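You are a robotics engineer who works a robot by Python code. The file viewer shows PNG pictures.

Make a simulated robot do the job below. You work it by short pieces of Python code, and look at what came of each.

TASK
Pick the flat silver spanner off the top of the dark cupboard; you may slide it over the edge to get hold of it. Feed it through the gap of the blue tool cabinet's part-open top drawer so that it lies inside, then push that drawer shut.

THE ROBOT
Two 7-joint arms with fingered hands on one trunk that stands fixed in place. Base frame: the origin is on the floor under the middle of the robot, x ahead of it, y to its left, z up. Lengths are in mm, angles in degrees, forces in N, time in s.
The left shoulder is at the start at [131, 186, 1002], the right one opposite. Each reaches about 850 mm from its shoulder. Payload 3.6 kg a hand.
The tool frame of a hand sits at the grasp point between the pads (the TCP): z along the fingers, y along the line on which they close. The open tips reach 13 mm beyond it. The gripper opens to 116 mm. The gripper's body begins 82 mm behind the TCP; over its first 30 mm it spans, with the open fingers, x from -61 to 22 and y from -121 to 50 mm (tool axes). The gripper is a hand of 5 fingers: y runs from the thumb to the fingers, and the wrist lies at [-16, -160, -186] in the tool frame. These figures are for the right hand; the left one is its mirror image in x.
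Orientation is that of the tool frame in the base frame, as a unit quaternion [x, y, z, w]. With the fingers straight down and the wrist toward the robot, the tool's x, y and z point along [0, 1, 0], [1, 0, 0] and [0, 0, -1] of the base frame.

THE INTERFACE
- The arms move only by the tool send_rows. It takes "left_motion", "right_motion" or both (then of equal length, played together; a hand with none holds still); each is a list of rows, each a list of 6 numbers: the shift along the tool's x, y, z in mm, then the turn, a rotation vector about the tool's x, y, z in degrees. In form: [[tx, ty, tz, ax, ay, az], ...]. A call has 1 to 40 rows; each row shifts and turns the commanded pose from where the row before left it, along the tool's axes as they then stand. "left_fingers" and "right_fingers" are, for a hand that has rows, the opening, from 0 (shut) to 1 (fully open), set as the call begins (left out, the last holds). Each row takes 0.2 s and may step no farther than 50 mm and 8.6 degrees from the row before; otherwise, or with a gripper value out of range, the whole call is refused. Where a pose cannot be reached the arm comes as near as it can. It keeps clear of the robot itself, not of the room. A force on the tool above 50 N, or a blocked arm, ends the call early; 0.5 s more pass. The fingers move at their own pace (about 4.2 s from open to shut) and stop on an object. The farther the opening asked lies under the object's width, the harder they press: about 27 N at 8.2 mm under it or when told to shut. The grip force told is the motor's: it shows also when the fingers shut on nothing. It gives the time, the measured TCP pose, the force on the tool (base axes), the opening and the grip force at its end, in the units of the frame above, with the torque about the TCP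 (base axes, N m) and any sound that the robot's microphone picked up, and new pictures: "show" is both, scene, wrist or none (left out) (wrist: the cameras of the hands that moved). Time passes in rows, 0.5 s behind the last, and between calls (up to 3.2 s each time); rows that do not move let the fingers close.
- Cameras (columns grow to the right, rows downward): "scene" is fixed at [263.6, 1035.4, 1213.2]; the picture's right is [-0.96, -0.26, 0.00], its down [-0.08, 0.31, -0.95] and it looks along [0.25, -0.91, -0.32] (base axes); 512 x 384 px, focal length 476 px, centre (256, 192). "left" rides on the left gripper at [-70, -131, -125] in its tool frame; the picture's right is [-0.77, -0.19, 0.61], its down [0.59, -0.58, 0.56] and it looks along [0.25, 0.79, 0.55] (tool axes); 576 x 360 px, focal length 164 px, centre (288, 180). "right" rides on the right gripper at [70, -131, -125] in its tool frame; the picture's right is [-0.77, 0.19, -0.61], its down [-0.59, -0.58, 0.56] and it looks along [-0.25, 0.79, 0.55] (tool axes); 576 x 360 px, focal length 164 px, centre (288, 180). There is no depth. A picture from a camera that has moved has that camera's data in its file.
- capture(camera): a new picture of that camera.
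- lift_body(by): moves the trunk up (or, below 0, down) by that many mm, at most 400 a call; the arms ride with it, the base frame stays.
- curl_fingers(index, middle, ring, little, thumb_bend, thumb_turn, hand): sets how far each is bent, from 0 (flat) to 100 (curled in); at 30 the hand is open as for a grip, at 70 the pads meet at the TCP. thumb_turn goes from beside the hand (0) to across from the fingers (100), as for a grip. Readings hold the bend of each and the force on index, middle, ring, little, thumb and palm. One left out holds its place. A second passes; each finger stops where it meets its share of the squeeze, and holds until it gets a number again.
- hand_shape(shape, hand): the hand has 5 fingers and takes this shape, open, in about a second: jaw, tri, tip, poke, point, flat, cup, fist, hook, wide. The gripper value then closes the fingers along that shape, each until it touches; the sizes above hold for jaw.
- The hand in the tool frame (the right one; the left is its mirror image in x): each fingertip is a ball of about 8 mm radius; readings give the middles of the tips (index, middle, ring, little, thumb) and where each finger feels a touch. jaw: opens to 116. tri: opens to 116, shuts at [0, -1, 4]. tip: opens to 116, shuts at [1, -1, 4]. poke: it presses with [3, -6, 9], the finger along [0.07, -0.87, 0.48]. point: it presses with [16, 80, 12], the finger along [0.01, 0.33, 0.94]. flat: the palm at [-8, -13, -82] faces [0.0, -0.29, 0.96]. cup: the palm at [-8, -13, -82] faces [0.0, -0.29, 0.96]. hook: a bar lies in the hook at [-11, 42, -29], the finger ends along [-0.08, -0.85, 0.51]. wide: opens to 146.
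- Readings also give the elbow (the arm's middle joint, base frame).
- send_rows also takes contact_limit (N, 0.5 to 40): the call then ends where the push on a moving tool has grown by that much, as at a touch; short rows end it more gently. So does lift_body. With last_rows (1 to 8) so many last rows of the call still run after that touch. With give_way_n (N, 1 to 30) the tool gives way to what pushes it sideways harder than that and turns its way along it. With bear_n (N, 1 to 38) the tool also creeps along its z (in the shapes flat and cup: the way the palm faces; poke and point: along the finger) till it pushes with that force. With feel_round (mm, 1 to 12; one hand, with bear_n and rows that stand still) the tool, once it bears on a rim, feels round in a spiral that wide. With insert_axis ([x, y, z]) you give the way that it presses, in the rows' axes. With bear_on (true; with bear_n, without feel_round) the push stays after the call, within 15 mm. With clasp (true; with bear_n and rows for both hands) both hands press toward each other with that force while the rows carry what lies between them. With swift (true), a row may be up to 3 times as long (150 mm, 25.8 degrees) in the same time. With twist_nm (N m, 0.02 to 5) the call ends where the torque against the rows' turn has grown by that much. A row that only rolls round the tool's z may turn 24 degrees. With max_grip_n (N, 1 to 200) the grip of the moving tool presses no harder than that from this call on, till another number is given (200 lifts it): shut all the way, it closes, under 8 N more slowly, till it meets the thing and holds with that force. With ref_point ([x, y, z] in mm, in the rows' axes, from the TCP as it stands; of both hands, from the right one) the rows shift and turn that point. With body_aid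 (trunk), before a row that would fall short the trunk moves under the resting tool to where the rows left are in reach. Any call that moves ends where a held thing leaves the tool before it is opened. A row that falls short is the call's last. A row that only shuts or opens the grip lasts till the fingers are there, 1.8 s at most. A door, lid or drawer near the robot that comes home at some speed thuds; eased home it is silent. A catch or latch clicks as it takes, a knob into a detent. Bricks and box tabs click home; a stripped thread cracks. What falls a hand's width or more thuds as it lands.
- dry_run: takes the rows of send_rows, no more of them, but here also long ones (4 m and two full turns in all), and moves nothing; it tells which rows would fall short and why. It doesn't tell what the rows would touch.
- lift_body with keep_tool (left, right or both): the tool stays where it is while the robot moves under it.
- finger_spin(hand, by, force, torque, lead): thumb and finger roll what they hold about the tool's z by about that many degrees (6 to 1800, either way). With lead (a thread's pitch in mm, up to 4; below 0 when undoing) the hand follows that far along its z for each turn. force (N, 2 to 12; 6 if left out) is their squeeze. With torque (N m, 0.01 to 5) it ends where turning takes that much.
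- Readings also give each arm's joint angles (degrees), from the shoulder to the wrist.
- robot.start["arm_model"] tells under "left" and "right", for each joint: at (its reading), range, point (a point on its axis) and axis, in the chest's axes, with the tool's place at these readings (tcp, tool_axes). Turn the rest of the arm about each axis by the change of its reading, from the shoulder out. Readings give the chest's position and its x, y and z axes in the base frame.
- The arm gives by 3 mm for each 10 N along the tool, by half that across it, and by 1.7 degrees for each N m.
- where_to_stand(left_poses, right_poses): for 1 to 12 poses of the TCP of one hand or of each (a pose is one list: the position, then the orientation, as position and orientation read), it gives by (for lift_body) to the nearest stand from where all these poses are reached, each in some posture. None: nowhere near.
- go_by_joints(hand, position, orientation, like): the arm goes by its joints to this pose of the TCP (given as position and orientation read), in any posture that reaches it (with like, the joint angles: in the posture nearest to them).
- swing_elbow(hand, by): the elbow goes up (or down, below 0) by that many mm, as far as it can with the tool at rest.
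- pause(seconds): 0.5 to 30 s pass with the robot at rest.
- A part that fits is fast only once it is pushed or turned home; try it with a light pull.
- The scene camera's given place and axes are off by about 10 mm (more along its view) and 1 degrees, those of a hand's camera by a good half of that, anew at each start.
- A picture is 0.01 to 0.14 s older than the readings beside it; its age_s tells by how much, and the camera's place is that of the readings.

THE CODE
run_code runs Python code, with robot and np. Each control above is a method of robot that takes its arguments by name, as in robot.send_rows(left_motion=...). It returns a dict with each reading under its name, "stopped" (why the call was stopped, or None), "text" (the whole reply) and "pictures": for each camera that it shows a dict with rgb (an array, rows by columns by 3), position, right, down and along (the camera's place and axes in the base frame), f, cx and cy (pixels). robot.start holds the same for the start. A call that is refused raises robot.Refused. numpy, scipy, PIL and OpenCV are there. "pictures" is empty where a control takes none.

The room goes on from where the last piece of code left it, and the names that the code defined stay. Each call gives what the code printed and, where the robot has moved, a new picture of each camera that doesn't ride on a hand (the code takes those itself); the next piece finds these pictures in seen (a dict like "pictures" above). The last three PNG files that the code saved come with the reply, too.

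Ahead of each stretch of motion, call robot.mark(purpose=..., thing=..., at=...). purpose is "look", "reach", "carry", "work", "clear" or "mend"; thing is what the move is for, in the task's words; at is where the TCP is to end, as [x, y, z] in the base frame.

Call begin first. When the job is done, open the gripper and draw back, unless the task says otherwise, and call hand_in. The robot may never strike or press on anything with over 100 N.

Request:
begin()

```text
The code runs in /workdir/runs/start0.
clock: 0.0
left_position: [512.4, 274.4, 1124.8]
left_orientation: [0.707, 0.708, 0.0, 0.0]
left_force: [-0.8, 0.6, 0.1]
left_torque: [0.0, -0.01, 0.01]
left_gripper_width: 116.0
left_grasp_force: 0.1
left_shape: jaw
left_bend: [30.0, 30.0, 30.0, 30.0, 30.0, 98.0]
left_finger forces: [0.0, 0.0, 0.1, 0.0, 0.1, 0.0]
left_fingertips: [[-8.7, 65.8, 5.3], [9.9, 66.1, 4.9], [28.5, 66.7, -0.3], [43.5, 66.2, -20.0], [0.4, -67.1, 4.5]]
left_joint angles: [92.0, 81.3, -5.5, 109.5, 81.0, -115.1, 41.6]
left_elbow: [296.8, 442.6, 1073.8]
right_position: [504.3, -267.1, 1113.1]
right_orientation: [0.707, 0.707, 0.0, 0.0]
right_force: [-0.5, -0.5, -0.9]
right_torque: [0.0, 0.0, 0.0]
right_gripper_width: 115.7
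right_grasp_force: 0.1
right_shape: jaw
right_bend: [30.0, 30.0, 30.0, 30.0, 30.0, 98.0]
right_finger forces: [0.0, 0.0, 0.0, 0.0, 0.1, 0.0]
right_fingertips: [[9.1, 66.4, 4.9], [-9.9, 65.6, 4.7], [-28.1, 66.0, 0.1], [-43.3, 65.3, -19.9], [-0.6, -67.3, 3.8]]
right_joint angles: [90.3, 86.5, -7.9, 113.4, 85.6, -109.9, 45.1]
right_elbow: [270.6, -457.1, 1078.2]
trunk travel left (down, up): [-187.0, 575.0]
chest position: [86.8, 0.0, 994.5]
chest axes: [[0.9571, -0.0002, -0.2898], [0.0002, 1.0, 0.0], [0.2898, -0.0001, 0.9571]]
at 0 s; pictures: scene
```

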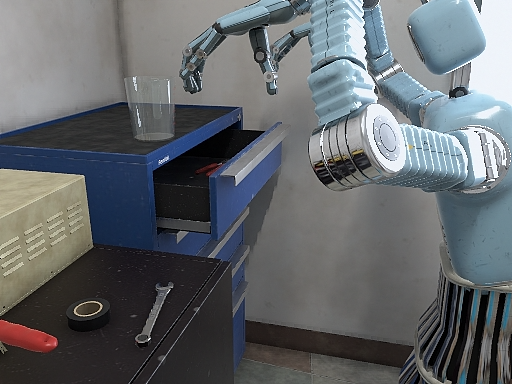

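```python
from PIL import Image
import json
print(robot.start.keys())
print(robot.start["arm_model"])
P={}
for c in ["scene","left","right"]:
    r=robot.capture(camera=c)
    p=r["pictures"][c];P[c]=p
    print(c,{k:v for k,v in p.items() if k!="rgb"})
    im=Image.fromarray(p["rgb"]); im=im.resize((im.width*3,im.height*3),Image.LANCZOS); im.save(f"{c}0.png")
```

```text
dict_keys(['stopped', 'text', 'clock', 'left_position', 'left_orientation', 'left_force', 'left_torque', 'left_gripper_width', 'left_grasp_force', 'left_shape', 'left_bend', 'left_finger forces', 'left_fingertips', 'left_joint angles', 'left_elbow', 'right_position', 'right_orientation', 'right_force', 'right_torque', 'right_gripper_width', 'right_grasp_force', 'right_shape', 'right_bend', 'right_finger forces', 'right_fingertips', 'right_joint angles', 'right_elbow', 'trunk travel left (down, up)', 'chest position', 'chest axes', 'pictures', 'arm_model'])
{'left': {'at': [91.98, 81.33, -5.54, 109.5, 80.99, -115.13, 41.63], 'range': [[-66.0, 170.0], [-23.0, 147.0], [-147.0, 147.0], [2.0, 144.0], [-164.0, 164.0], [-115.0, 115.0], [-172.0, 172.0]], 'point': [[19.6, 124.6, 0.0], [39.7, 186.5, 19.9], [80.4, 266.5, 46.2], [177.1, 443.5, 134.9], [180.7, 408.4, 224.8], [161.9, 290.6, 380.2], [211.7, 290.6, 356.8]], 'axis': [[0.0001, -0.9553, -0.2955], [-0.0349, -0.2953, 0.9548], [-0.4358, -0.8552, -0.2805], [0.8986, -0.3953, -0.1906], [0.0963, 0.6013, -0.7932], [-0.2822, -0.7477, -0.6011], [-0.9051, -0.0003, 0.4252]], 'slides': [False, False, False, False, False, False, False], 'tcp': [369.1, 274.5, 248.2], 'tool_axes': [[-0.0004, 1.0, -0.0001], [0.9572, 0.0004, 0.2896], [0.2896, 0.0, -0.9572]]}, 'right': {'at': [90.26, 86.52, -7.92, 113.4, 85.65, -109.92, 45.09], 'range': [[-66.0, 170.0], [-23.0, 147.0], [-147.0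, 147.0], [2.0, 144.0], [-164.0, 164.0], [-115.0, 115.0], [-172.0, 172.0]], 'point': [[19.6, -124.6, 0.0], [39.7, -186.6, 19.3], [72.7, -270.3, 45.4], [153.4, -455.5, 133.3], [161.9, -414.1, 220.3], [156.7, -283.6, 366.2], [206.5, -283.6, 342.8]], 'axis': [[-0.0001, -0.9553, 0.2955], [0.0049, -0.2955, -0.9553], [0.3529, -0.8934, 0.2782], [-0.9274, -0.2946, 0.2305], [-0.0263, 0.6662, 0.7453], [0.3017, -0.7055, 0.6413], [0.905, 0.0003, -0.4254]], 'slides': [False, False, False, False, False, False, False], 'tcp': [363.9, -267.3, 234.2], 'tool_axes': [[-0.0006, 1.0, -0.0005], [0.9572, 0.0007, 0.2895], [0.2895, -0.0003, -0.9572]]}}
scene {'position': array([ 263.6, 1035.4, 1213.2]), 'right': array([-0.9648, -0.2631,  0.    ]), 'down': array([-0.0837,  0.3067, -0.9481]), 'along': array([ 0.2495, -0.9147, -0.318 ]), 'f': 475.7, 'cx': 256.0, 'cy': 192.0, 'age_s': 0.02}
left {'position': array([ 380.6,  205.3, 1250.8]), 'right': array([-0.1865, -0.7678, -0.6129]), 'down': array([-0.5769,  0.5906, -0.5643]), 'along': array([ 0.7953,  0.2484, -0.553 ]), 'f': 164.1, 'cx': 288.0, 'cy': 180.0, 'age_s': 0.044}
right {'position': array([ 372.2, -198.1, 1238.3]), 'right': array([ 0.1879, -0.7687,  0.6113]), 'down': array([-0.5777, -0.5898, -0.5642]), 'along': array([ 0.7943, -0.2472, -0.5549]), 'f': 164.1, 'cx': 288.0, 'cy': 180.0, 'age_s': 0.043}
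at 0 s; pictures: scene0.png, left0.png, right0.png
```

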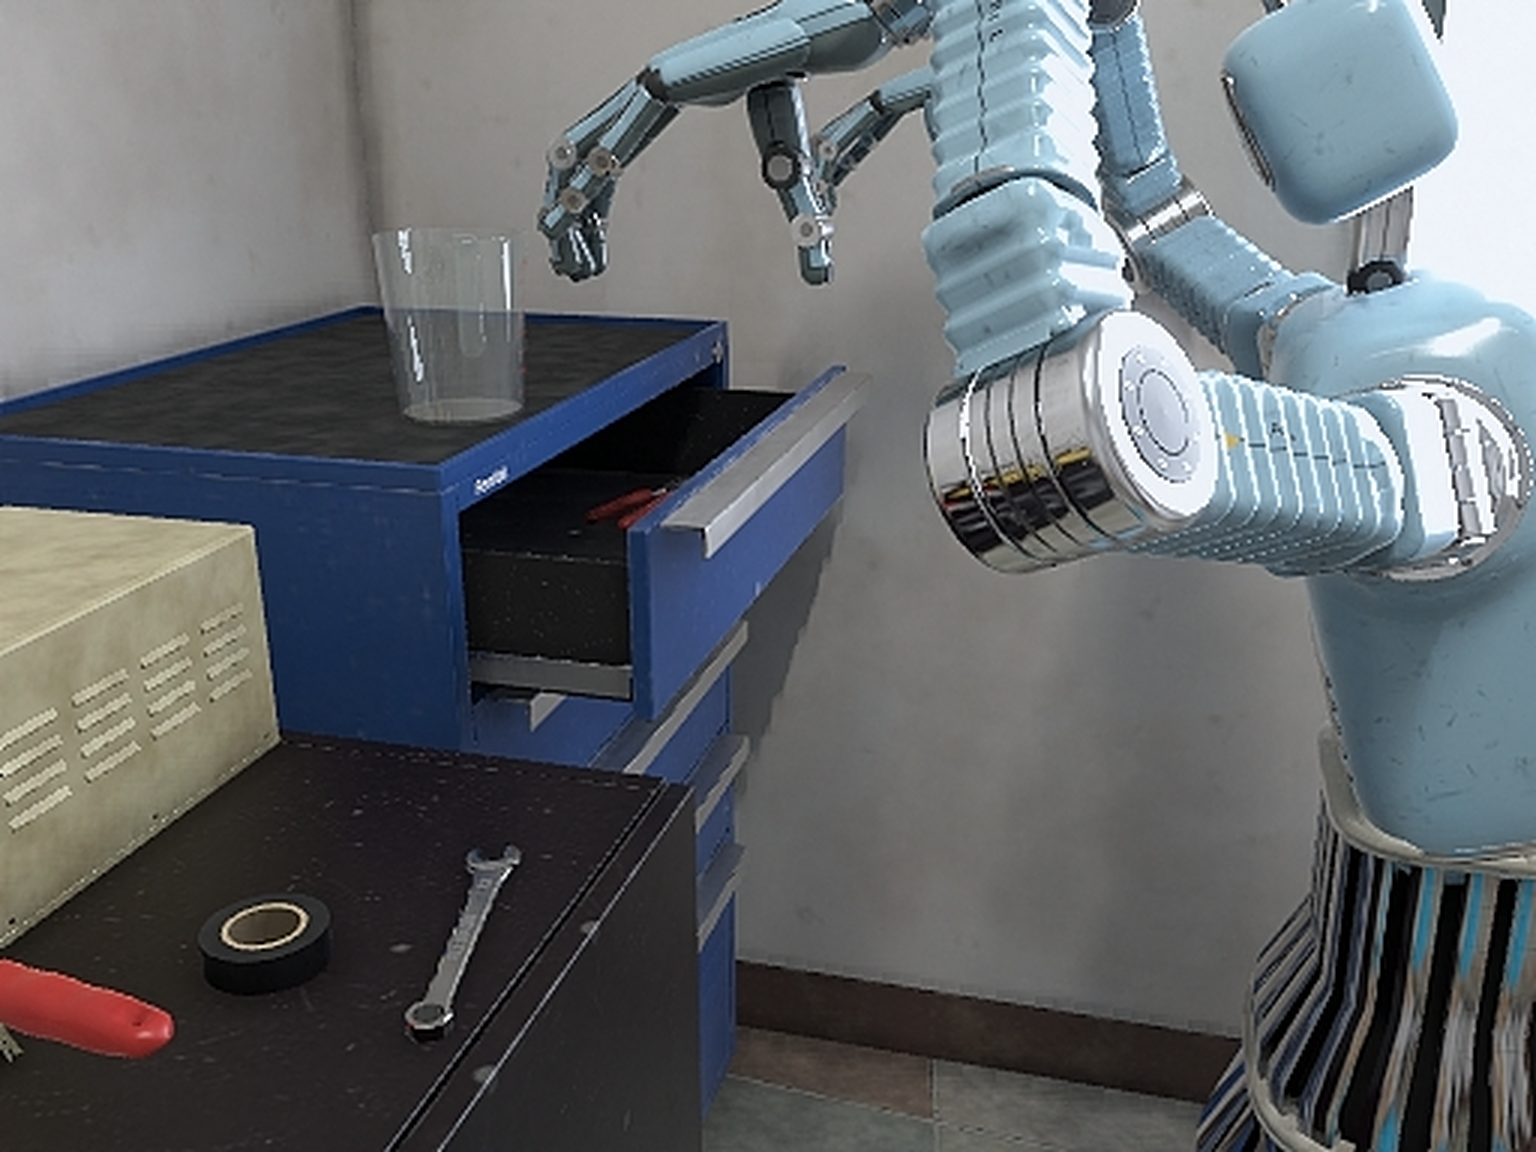

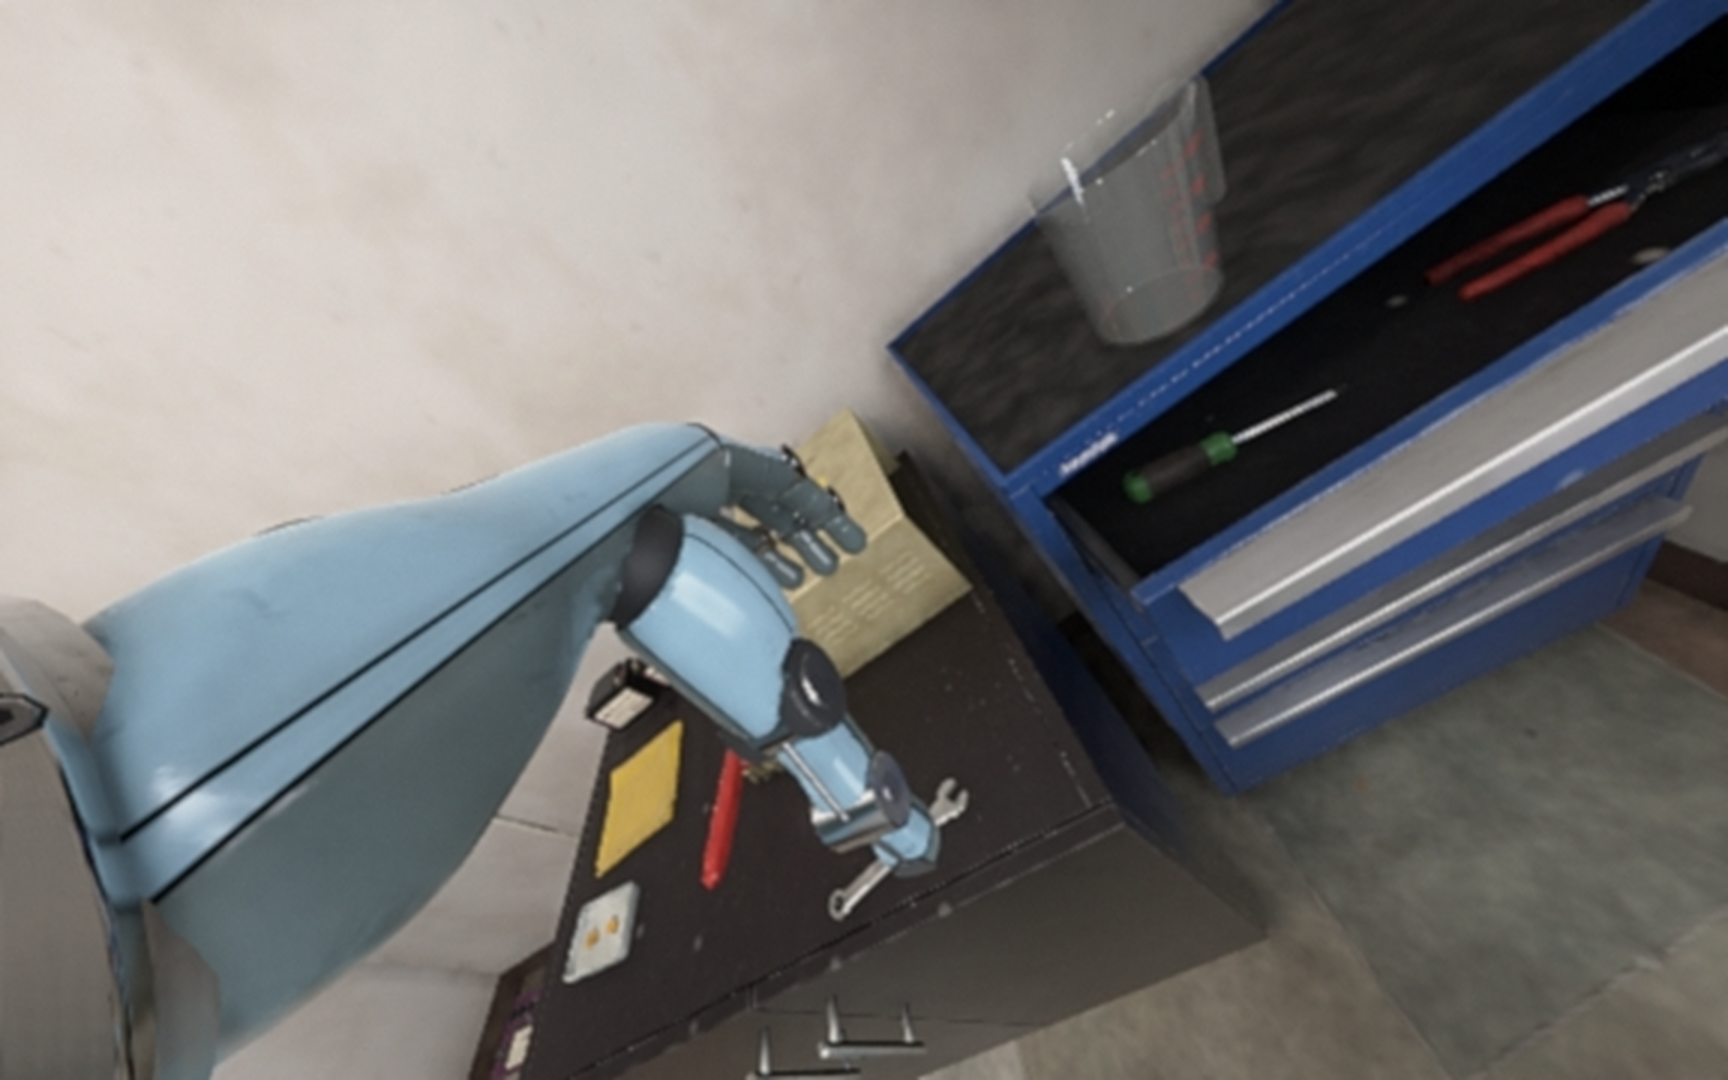

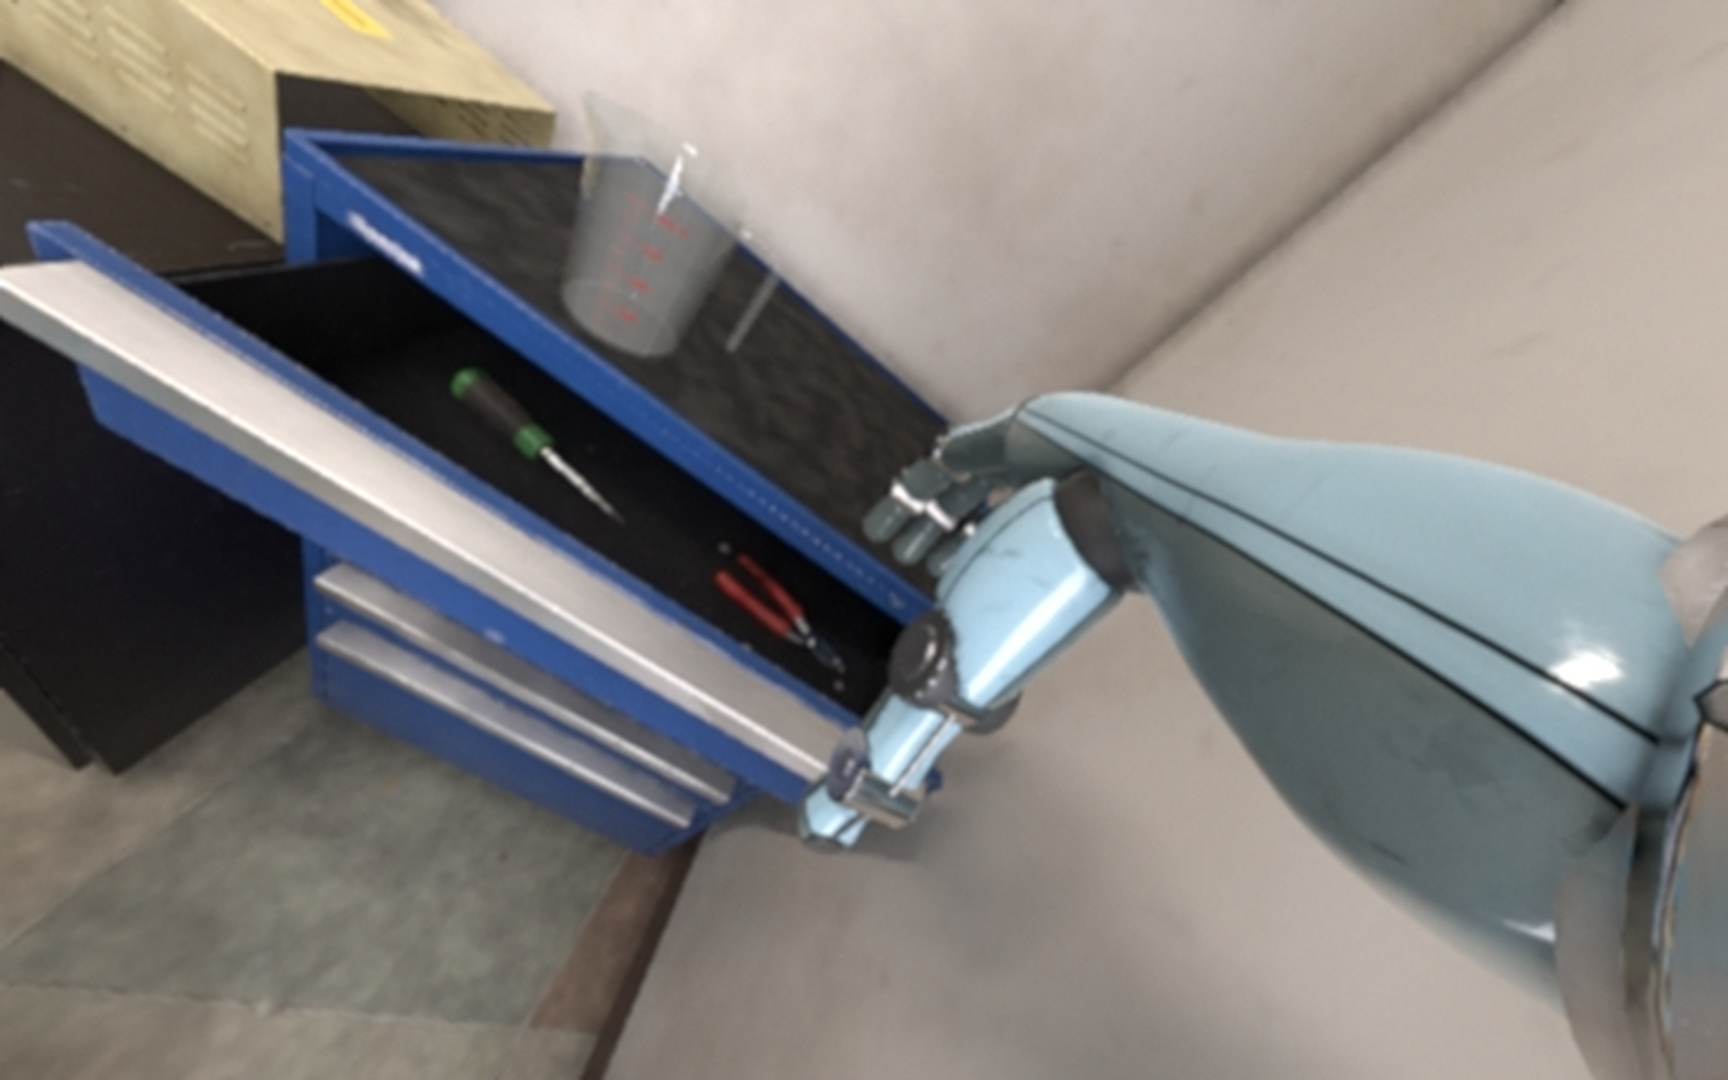

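```python
from PIL import ImageDraw
def ray(p,u,v):
    d=p["along"]+p["right"]*(u-p["cx"])/p["f"]+p["down"]*(v-p["cy"])/p["f"]
    return np.array(p["position"],float),d/np.linalg.norm(d)
def tri(obs):
    A=np.zeros((3,3));b=np.zeros(3)
    for p,u,v in obs:
        o,d=ray(p,u,v);M=np.eye(3)-np.outer(d,d);A+=M;b+=M@o
    X=np.linalg.solve(A,b)
    return X.round(1),[round(float(np.linalg.norm(np.cross(X-ray(*o)[0],ray(*o)[1]))),1) for o in obs]
def onz(p,u,v,z):
    o,d=ray(p,u,v);return (o+d*(z-o[2])/d[2]).round(1)
def proj(p,X):
    d=np.array(X,float)-p["position"];z=d@p["along"]
    return np.array([p["cx"]+p["f"]*(d@p["right"])/z,p["cy"]+p["f"]*(d@p["down"])/z])
def zoom(p,box,s,name,gamma=1.0,marks=(),grid=10):
    a=p["rgb"].astype(float)/255;a=(a**gamma*255).astype(np.uint8)
    im=Image.fromarray(a).crop(box);im=im.resize((im.width*s,im.height*s),Image.BICUBIC)
    d=ImageDraw.Draw(im)
    for u in range((box[0]//grid+1)*grid,box[2],grid):
        d.line([((u-box[0])*s,0),((u-box[0])*s,8)],fill="yellow");d.text(((u-box[0])*s+2,8),str(u),fill="yellow")
    for v in range((box[1]//grid+1)*grid,box[3],grid):
        d.line([(0,(v-box[1])*s),(8,(v-box[1])*s)],fill="yellow");d.text((10,(v-box[1])*s-4),str(v),fill="yellow")
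        for u in range((box[0]//grid+1)*grid,box[2],grid):
            d.point([((u-box[0])*s,(v-box[1])*s),((u-box[0])*s+1,(v-box[1])*s)],fill="yellow")
    for m in marks:
        u,v=proj(p,m);x=(u-box[0])*s;y=(v-box[1])*s
        d.ellipse([x-3,y-3,x+3,y+3],outline="red")
    im.save(name)
zoom(P["scene"],(110,240,250,384),8,"a.png",0.7)
zoom(P["left"],(250,230,400,340),9,"b.png",0.7)
S,L,R=P["scene"],P["left"],P["right"]
print("cab top FL",tri([(S,441/3,466/3),(L,1006/3,480/3),(R,287/3,130/3)]))
print("drawer front top L outer",tri([(S,646/3,532/3),(L,1143/3,603/3),(R,27/3,226/3)]))
print("drawer front top L inner",tri([(S,629/3,530/3),(L,1133/3,585/3),(R,65/3,222/3)]))
print("cupboard corner",tri([(S,692/3,787/3),(L,1122/3,820/3)]))
print("ring",tri([(S,428/3,1015/3),(L,839/3,903/3)]))
print("open",tri([(S,494/3,860/3),(L,953/3,797/3)]))
print("box corner",tri([(S,281/3,738/3),(L,971/3,587/3)]))
print("box top corner",tri([(S,252/3,526/3),(L,903/3,514/3),(R,276/3,70/3)]))
print("thumb L",proj(S,[512.4-67.1,274.4+.4,1124.8-4.5])*3, proj(L,[512.4-67.1,274.4+.4,1124.8-4.5])*3)
```

```text
cab top FL (array([724.5, 185. , 972.8]), [3.4, 2.0, 2.2])
drawer front top L outer (array([585. , 165.7, 930.5]), [4.3, 3.3, 3.7])
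drawer front top L inner (array([598.3, 163.8, 931.9]), [2.8, 1.7, 2.8])
cupboard corner (array([519.6, 273.4, 804.8]), [1.1, 1.1])
ring (array([558.1, 541.5, 815.4]), [1.3, 1.3])
open (array([593.9, 397.9, 810.4]), [1.6, 1.6])
box corner (array([800.5, 288.1, 809.4]), [1.9, 1.9])
box top corner (array([807.7, 284.1, 951.3]), [4.1, 3.6, 4.0])
thumb L [813.94608474 278.93798805] [914.85897364 810.32822706]
at 0 s; pictures: a.png, b.png
```

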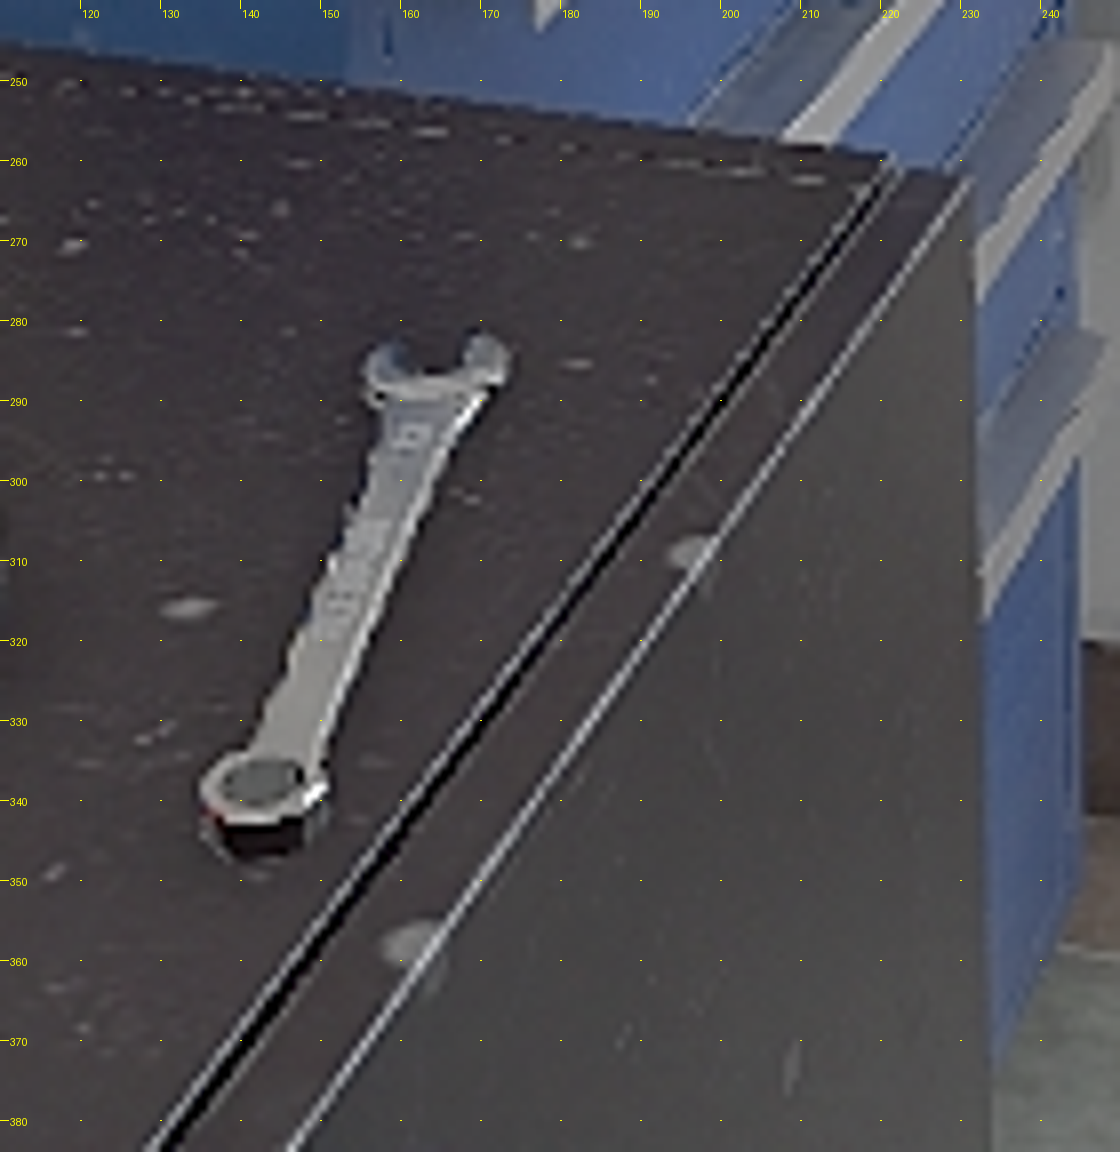

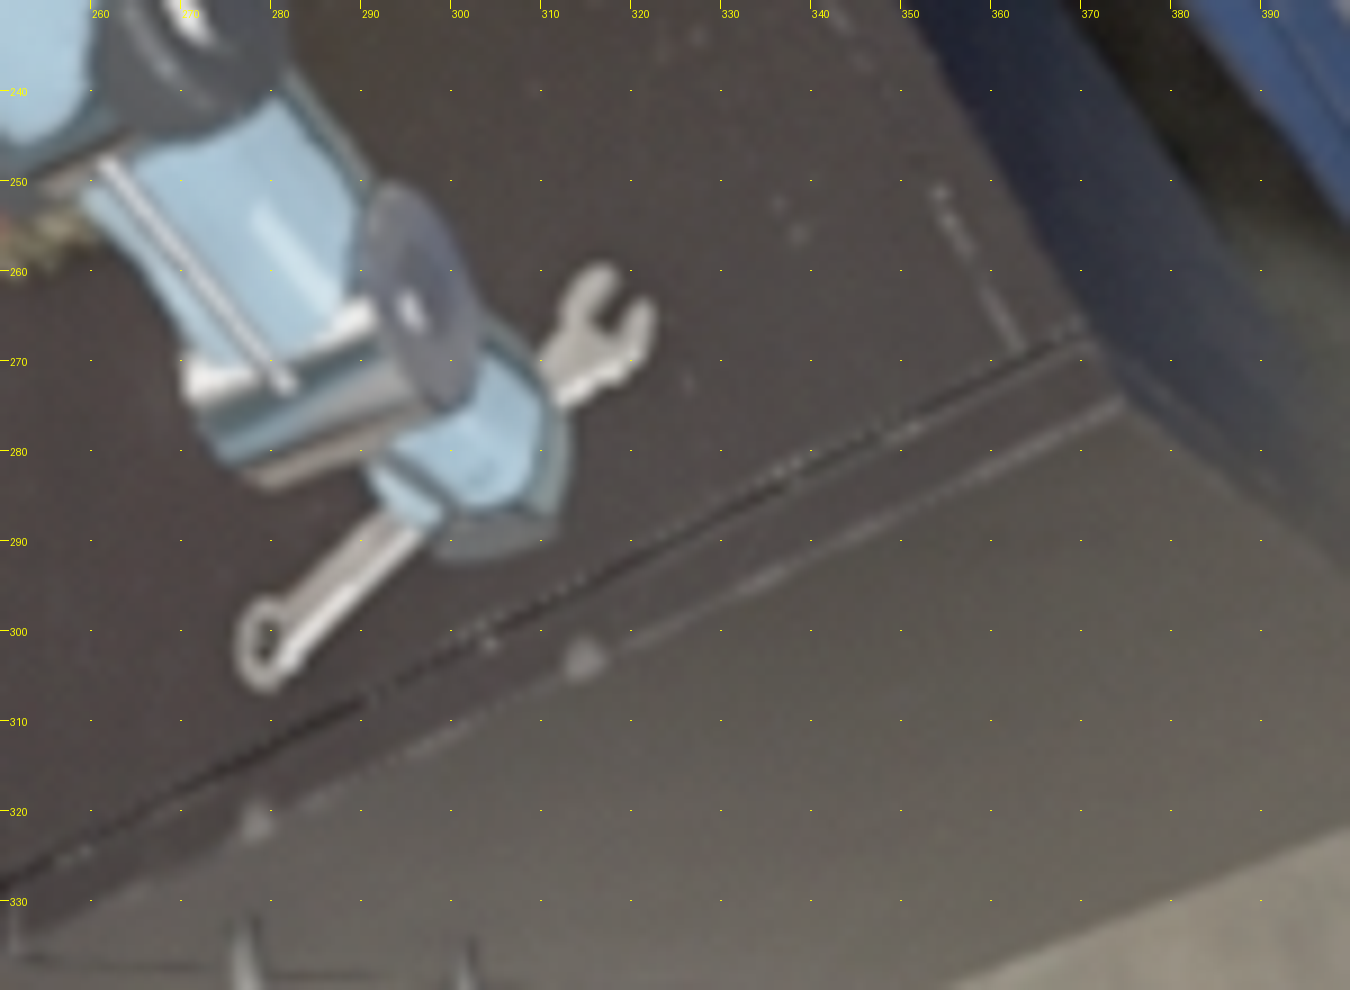

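```python
zoom(S,(130,90,300,260),7,"a.png",0.6)
zoom(L,(320,60,500,230),7,"b.png",0.6)
zoom(R,(0,20,220,180),6,"c.png",0.6)
print("spot1",tri([(S,197,309),(L,314.7,303)]))
print("spot2",tri([(S,161.5,357.7),(L,278.5,321.3)]))
print("spot3",tri([(S,133.5,315.8),(L,698/3,943/3)]))
print("corner",tri([(S,231.3,262.3),(L,375,274.3)]))
```

```text
spot1 (array([519.6, 439.9, 805.9]), [1.4, 1.4])
spot2 (array([519.9, 561.5, 806.1]), [2.1, 2.1])
spot3 (array([532.8, 616.2, 909.2]), [10.0, 10.0])
corner (array([517.9, 272.7, 804.5]), [1.7, 1.7])
at 0 s; pictures: a.png, b.png, c.png
```

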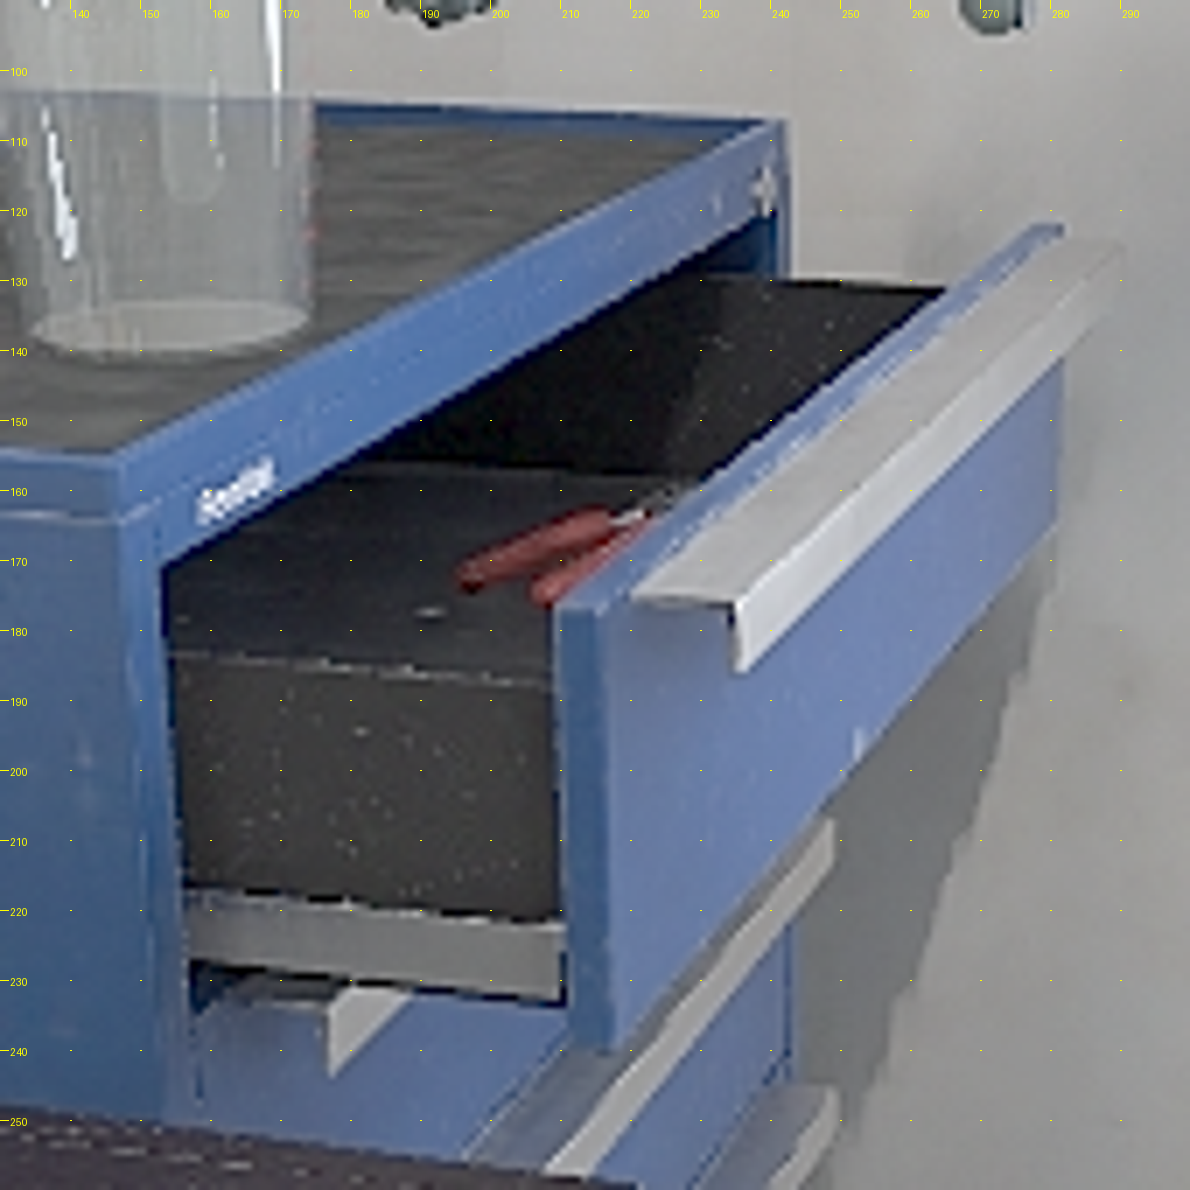

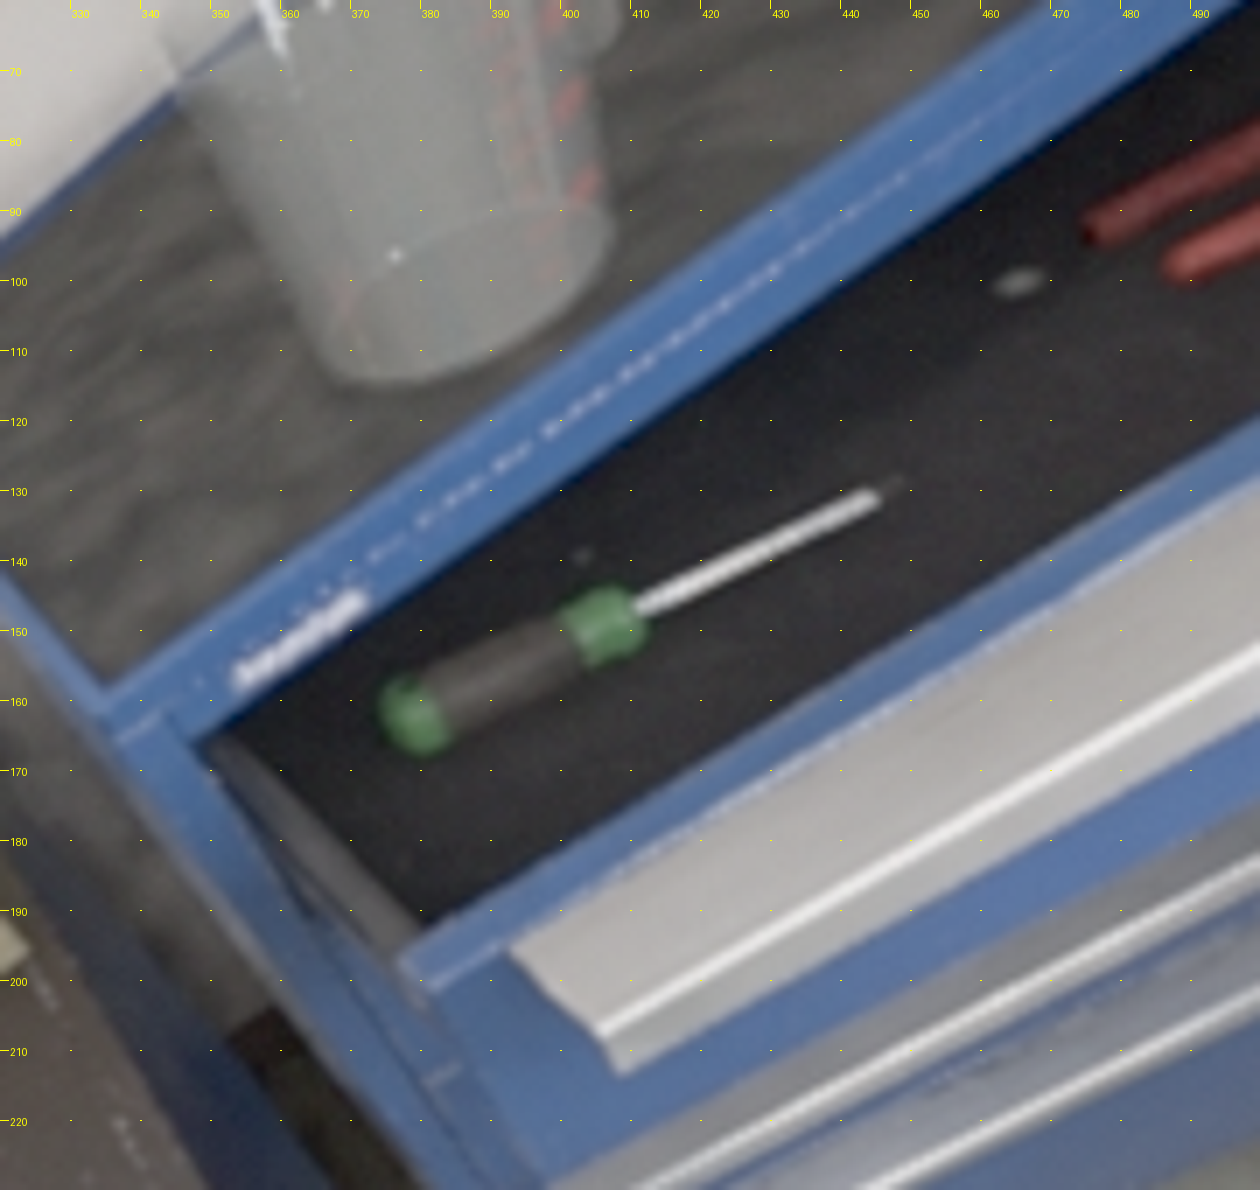

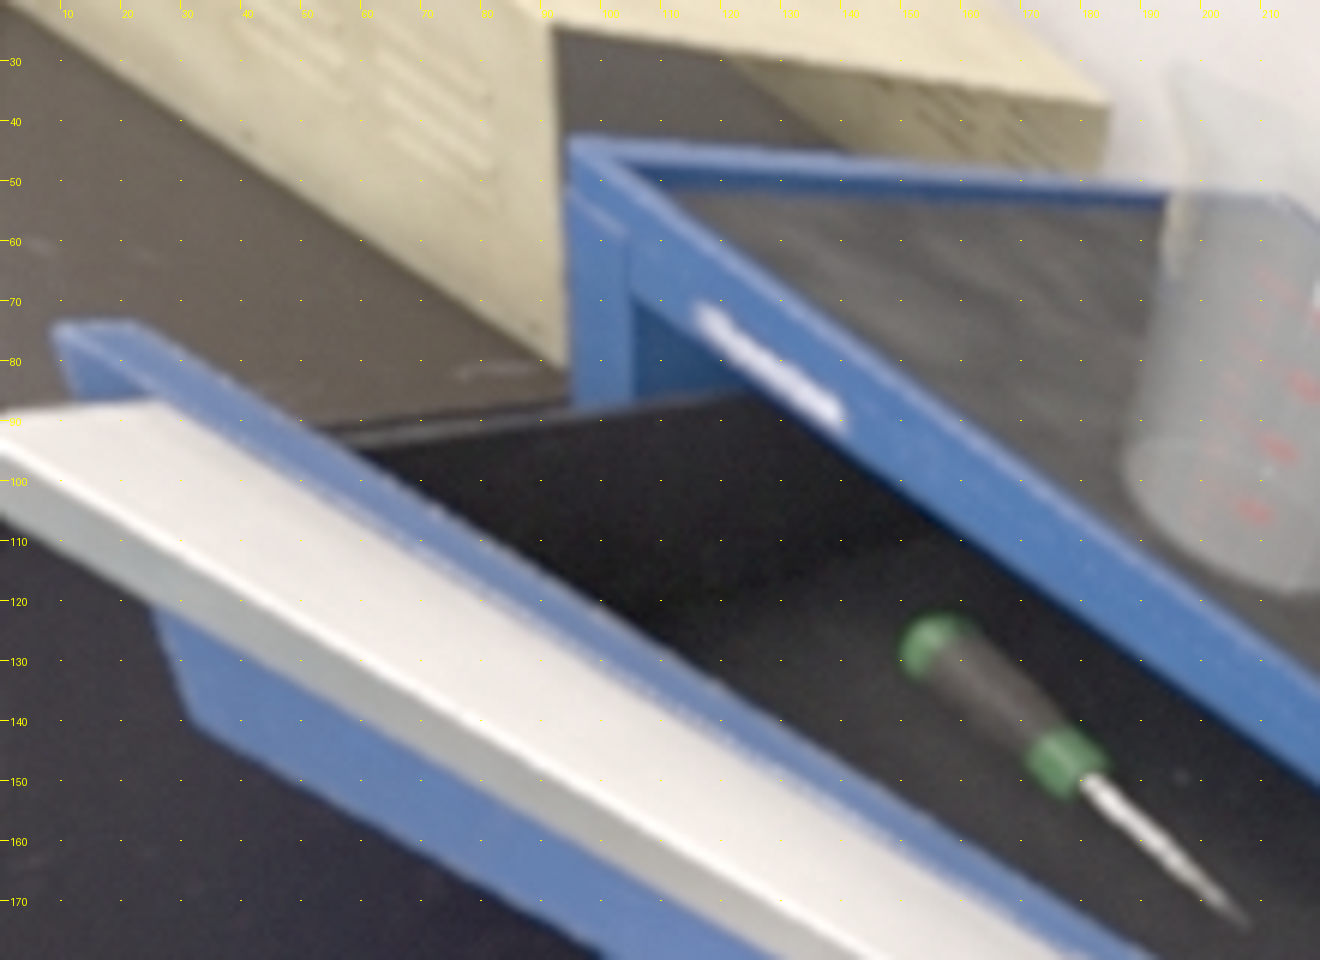

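```python
from scipy.optimize import least_squares
from scipy.spatial.transform import Rotation as Rot
obs={
"cabFL":[("S",147,155.2),("L",335,160),("R",95,43)],
"drFLo":[("S",216,177),("L",382,201),("R",8.5,74.3)],
"drFLi":[("S",209.3,176.5),("L",377,197),("R",22,73.3)],
"open_TL":[("S",153,171),("L",347.5,166.5),("R",105.5,70.3)],
"handle_root":[("S",220.3,175),("L",392.7,196),("R",26.3,86.7)],
"handle_out":[("S",235,176),("L",405.5,207.5)],
"handle_low":[("S",235.5,186.3),("L",408.7,213.7)],
"drBLo":[("S",217.5,240),("R",32,140)],
"floor_spot":[("S",191.5,177.3),("L",465.3,100.3),("R",724/3,548/3)],
"spot_b":[("L",403.2,139.2),("R",196.7,149.2)],
"sd_tip":[("L",449,128.5),("R",208,174)],
"sd_neck":[("L",410.5,147),("R",180.5,149.3)],
"sd_end":[("L",379,162),("R",156,128)],
"pl1":[("S",196.5,172.3),("L",476.5,92.7),("R",743/3,561/3)],
"pl2":[("S",207,174.7),("L",488,97.7),("R",720/3,578/3)],
"front_spot":[("S",252.6,196),("L",1572/3,477/3),("R",494/3,635/3)],
"spot1":[("S",197,309),("L",314.7,303)],
"spot2":[("S",161.5,357.7),("L",278.5,321.3)],
"cupc":[("S",231.3,262.3),("L",375,274.3)],
"ring":[("S",142.8,338),("L",279.7,301.3)],
"jaw1":[("S",158.8,283.3),("L",317.3,260)],
"jaw2":[("S",170.5,282.3),("L",321.8,263.7)],
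"boxtop":[("S",252/3,526/3),("L",903/3,514/3),("R",92,24)],
"cabBL":[("L",889/3,347/3),("R",642/3,157/3)],
"cab_floorL":[("L",1234/3,796/3),("R",313/3,697/3)],
}
cams={"S":S,"L":L,"R":R}
def adj(p,x):
    q=dict(p);Rm=Rot.from_rotvec(np.radians(x[3:6])).as_matrix()
    q["position"]=np.array(p["position"])+x[:3]
    for k in("right","down","along"):q[k]=Rm@p[k]
    return q
names=list(obs)
X0=np.array([tri([(cams[c],u,v) for c,u,v in obs[n]])[0] for n in names])
def res(x):
    cs={c:adj(cams[c],x[6*i:6*i+6]) for i,c in enumerate("SLR")}
    X=x[18:].reshape(-1,3);r=[]
    for n,p in zip(names,X):
        for c,u,v in obs[n]: r+=list((proj(cs[c],p)-[u,v])/0.6)
    r+=list(x[:3]/8)+list(x[3:6]/0.7)+list(x[6:9]/4)+list(x[9:12]/.4)+list(x[12:15]/4)+list(x[15:18]/.4)
    return np.array(r)
sol=least_squares(res,np.r_[np.zeros(18),X0.ravel()],loss="soft_l1")
print(sol.x[:18].reshape(3,6).round(2),np.sqrt(np.mean(sol.fun**2)))
for n,p in zip(names,sol.x[18:].reshape(-1,3)):print(n,p.round(1))
S2,L2,R2=[adj(cams[c],sol.x[6*i:6*i+6]) for i,c in enumerate("SLR")]
print("dr FR outer",onz(S2,282,122,932),"cab FR",onz(S2,242.7,107,973))
print("jug",tri([(S2,154.3,137),(L2,386.5,102),(R2,620/3,305/3)]), tri([(S2,148,78),(L2,1118/3,140/3),(R2,665/3,150/3)]))
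print("tape",onz(S2,88,308.5,825))
```

```text
[[-2.45 -0.13 -0.64  0.12  0.15  0.07]
 [ 1.62 -0.14  0.76 -0.58  0.02 -0.04]
 [-0.94  0.17 -0.6   0.37 -0.07 -0.01]] 0.40085008468066474
cabFL [722.9 185.9 973.4]
drFLo [583.2 164.4 932.1]
drFLi [597.7 165.4 931.8]
open_TL [722.8 166.1 932. ]
handle_root [582.9 141.7 929.2]
handle_out [550.  141.7 929.6]
handle_low [548.8 141.4 907.2]
drBLo [582.8 164.5 791.3]
floor_spot [ 802.9 -218.   801.7]
spot_b [814.1 -33.8 802.4]
sd_tip [ 747.6 -117.6  805.2]
sd_neck [756.  -14.3 819.7]
sd_end [772.7  75.1 820.6]
pl1 [ 796.9 -243.2  809. ]
pl2 [ 758.4 -232.3  808. ]
front_spot [ 583.1 -110.9  799.1]
spot1 [520.4 436.3 800.6]
spot2 [521.  558.3 800.6]
cupc [519.  268.3 799.1]
ring [558.8 538.  810.2]
jaw1 [608.7 388.8 806.6]
jaw2 [592.2 379.4 806.2]
boxtop [807.  282.9 950.7]
cabBL [1161.8  184.8  973.1]
cab_floorL [713.6 172.3  30.7]
dr FR outer [ 586.  -472.7  932. ] cab FR [ 723.4 -485.8  973. ]
jug (array([806.8, -12. , 968.8]), [4.3, 5.2, 7.5]) (array([ 802.4,   -9.4, 1108.3]), [8.9, 11.5, 6.4])
tape [659.8 513.6 825. ]
at 0 s; pictures: none, as the robot has not moved
```

```python
R0=np.array([[0,1,0],[1,0,0],[0,0,-1]],float).T
def ori(yaw=0,tilt=0,roll=0):
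    # tilt>0: wrist comes up over the TCP
    return Rot.from_euler("z",yaw,degrees=True)*Rot.from_euler("x",roll,degrees=True)*Rot.from_euler("y",tilt,degrees=True)*Rot.from_matrix(R0)
last=robot.start
def pose(r,h="left"): return np.array(r[h+"_position"],float),Rot.from_quat(r[h+"_orientation"])
def rows_from(p,Rr,poses):
    rows=[]
    for q,Q in poses:
        rows.append([float(v) for v in np.r_[Rr.inv().apply(np.array(q)-p),np.degrees((Rr.inv()*Q).as_rotvec())]])
        p,Rr=np.array(q,float),Q
    return rows
def line(p,Rr,q,Q,n,ease=True):
    out=[];rv=(Rr.inv()*Q).as_rotvec()
    for i in range(1,n+1):
        s=i/n
        if ease:s=0.5-0.5*np.cos(np.pi*s)
        out.append((p+(np.array(q)-p)*s,Rr*Rot.from_rotvec(rv*s)))
    return out
print(ori(0,30).apply([16,-160,-186]))
p,Rr=pose(last)
way=[([578,466,870],ori(15)),([578,466,815],ori(15)),([578,440,980],ori(12,10)),([625,20,1000],ori(0,30)),([625,20,815],ori(0,30)),([625,20,1000],ori(0,30))]
print(robot.dry_run(left_motion=rows_from(p,Rr,way))["text"])
print(robot.where_to_stand(left_poses=[list(map(float,list(q)+list(Q.as_quat()))) for q,Q in way])["text"])
zoom(S,(170,0,330,110),8,"a.png",0.7,marks=[p+Rr.apply(t) for t in last["left_fingertips"]])
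```

```text
[-45.56406461  16.         241.0807251 ]
every row is in reach
left fingertips at the last pose, as now bent (base frame): [[679.0, 11.0, 963.0], [679.0, 30.0, 963.0], [682.0, 48.0, 967.0], [692.0, 64.0, 985.0], [565.0, 20.0, 1030.0]]
by: 0.0
at 0 s; pictures: scene, a.png
```

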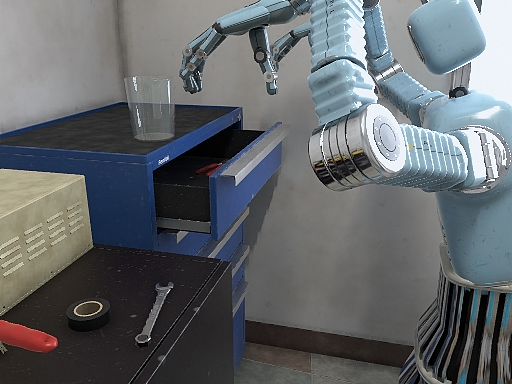

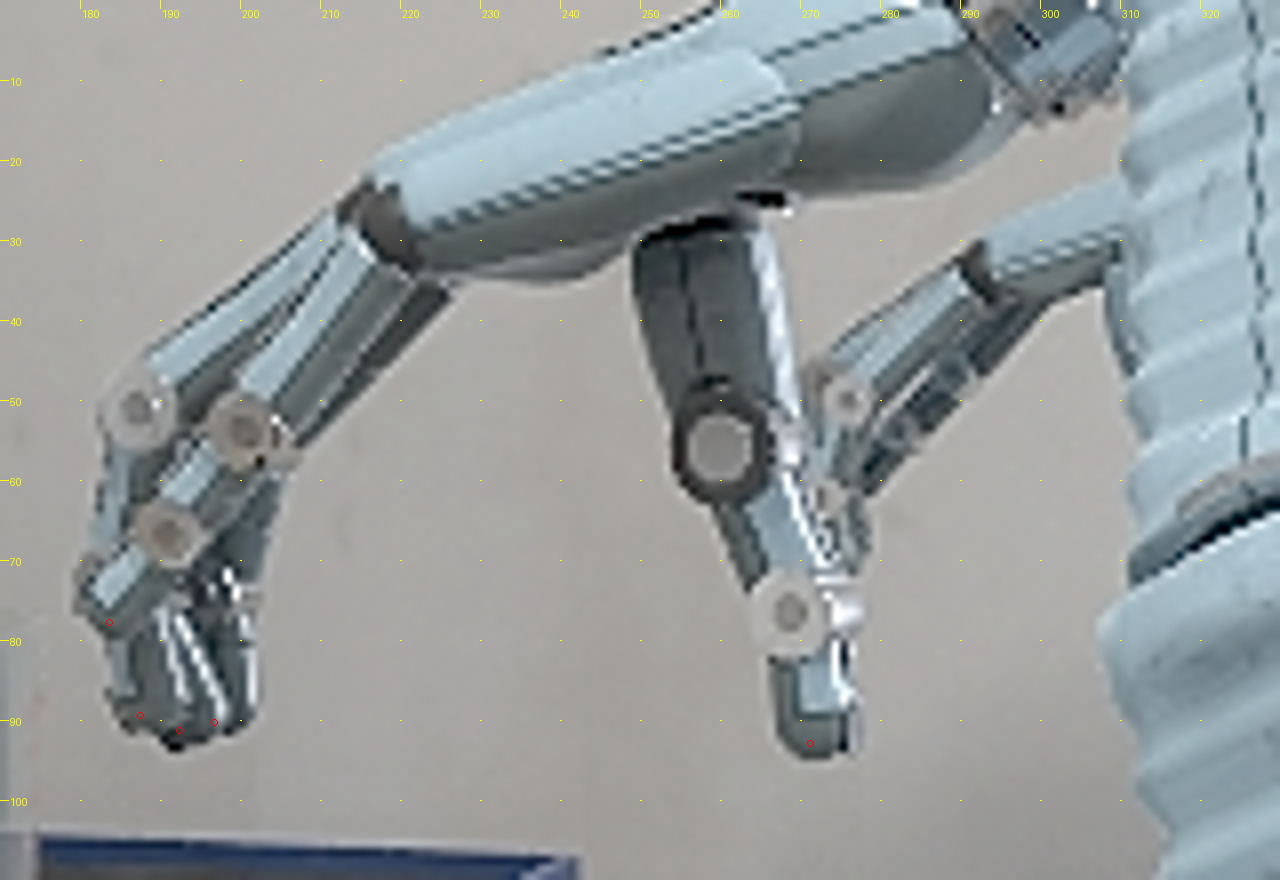

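```python
def brief(r,h="left"):
    print("stopped:",r["stopped"],"t",r["clock"])
    for k in r:
        if k.startswith(h+"_"):print(" ",k,r[k])
def move(q,Q,n,ease=True,extra=0,h="left",**kw):
    global last
    p,Rr=pose(last,h)
    rows=rows_from(p,Rr,line(p,Rr,q,Q,n,ease))+[[0.]*6]*extra
    last=robot.send_rows(**{h+"_motion":rows},**kw)
    return last
robot.mark(purpose="reach",thing="flat silver spanner",at=[578,466,815])
last=robot.hand_shape(shape="tri",hand="left")
print(last["left_fingertips"],last["left_bend"])
r=move([578,466,865],ori(15),16,left_fingers=0.28,show="both")
print(r["text"])
Lp=r["pictures"]["left"];Sp=r["pictures"]["scene"]
p,Rr=pose(r);tips=[p+Rr.apply(t) for t in r["left_fingertips"]]
zoom(Lp,(200,120,420,330),6,"a.png",0.7,marks=tips)
zoom(Sp,(80,140,320,384),5,"b.png",0.7,marks=tips)
```

```text
[[-9.5, 65.8, 4.7], [9.9, 66.1, 4.9], [26.2, -25.9, -46.6], [38.2, -28.2, -51.7], [0.4, -67.1, 4.5]] [30.0, 30.0, 93.0, 92.0, 36.0, 98.0]
clock: 4.7
left_position: [579.6, 465.6, 864.8]
left_orientation: [0.611, 0.792, -0.001, -0.001]
left_force: [0.1, 0.2, 0.0]
left_torque: [0.02, 0.02, -0.01]
left_gripper_width: 33.1
left_grasp_force: 0.1
left_shape: tri
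left_bend: [58.0, 59.0, 95.0, 96.0, 59.0, 100.0]
left_finger forces: [0.0, 0.0, 0.0, 0.1, 0.1, 0.0]
left_fingertips: [[-8.3, 24.0, 5.2], [8.3, 24.3, 4.9], [24.9, -25.6, -50.7], [37.4, -28.9, -59.8], [0.7, -25.1, 3.6]]
left_joint angles: [20.5, 73.1, 24.9, 108.0, 56.1, -79.1, 27.9]
left_elbow: [175.0, 488.0, 905.9]
right_position: [504.8, -267.1, 1112.8]
right_orientation: [0.707, 0.707, -0.001, -0.001]
right_force: [0.5, 0.5, -0.5]
right_torque: [0.0, -0.05, -0.03]
right_gripper_width: 115.7
right_grasp_force: 0.0
right_shape: jaw
right_bend: [30.0, 30.0, 30.0, 30.0, 30.0, 98.0]
right_finger forces: [0.1, 0.0, 0.0, 0.1, 0.1, 0.0]
right_fingertips: [[9.1, 66.4, 4.9], [-9.9, 65.6, 4.7], [-28.1, 66.0, 0.1], [-43.3, 65.3, -19.9], [-0.6, -67.3, 3.8]]
right_joint angles: [90.2, 86.5, -7.9, 113.4, 85.6, -109.8, 45.1]
right_elbow: [273.0, -456.7, 1077.4]
left joints allow a turn about the tool's z of: [80.0, -60.0]
trunk travel left (down, up): [-187.0, 575.0]
chest position: [86.8, 0.1, 994.6]
chest axes: [[0.9571, 0.0, -0.2897], [0.0, 1.0, -0.0001], [0.2897, 0.0001, 0.9571]]
at 5 s; pictures: scene, a.png, b.png
```

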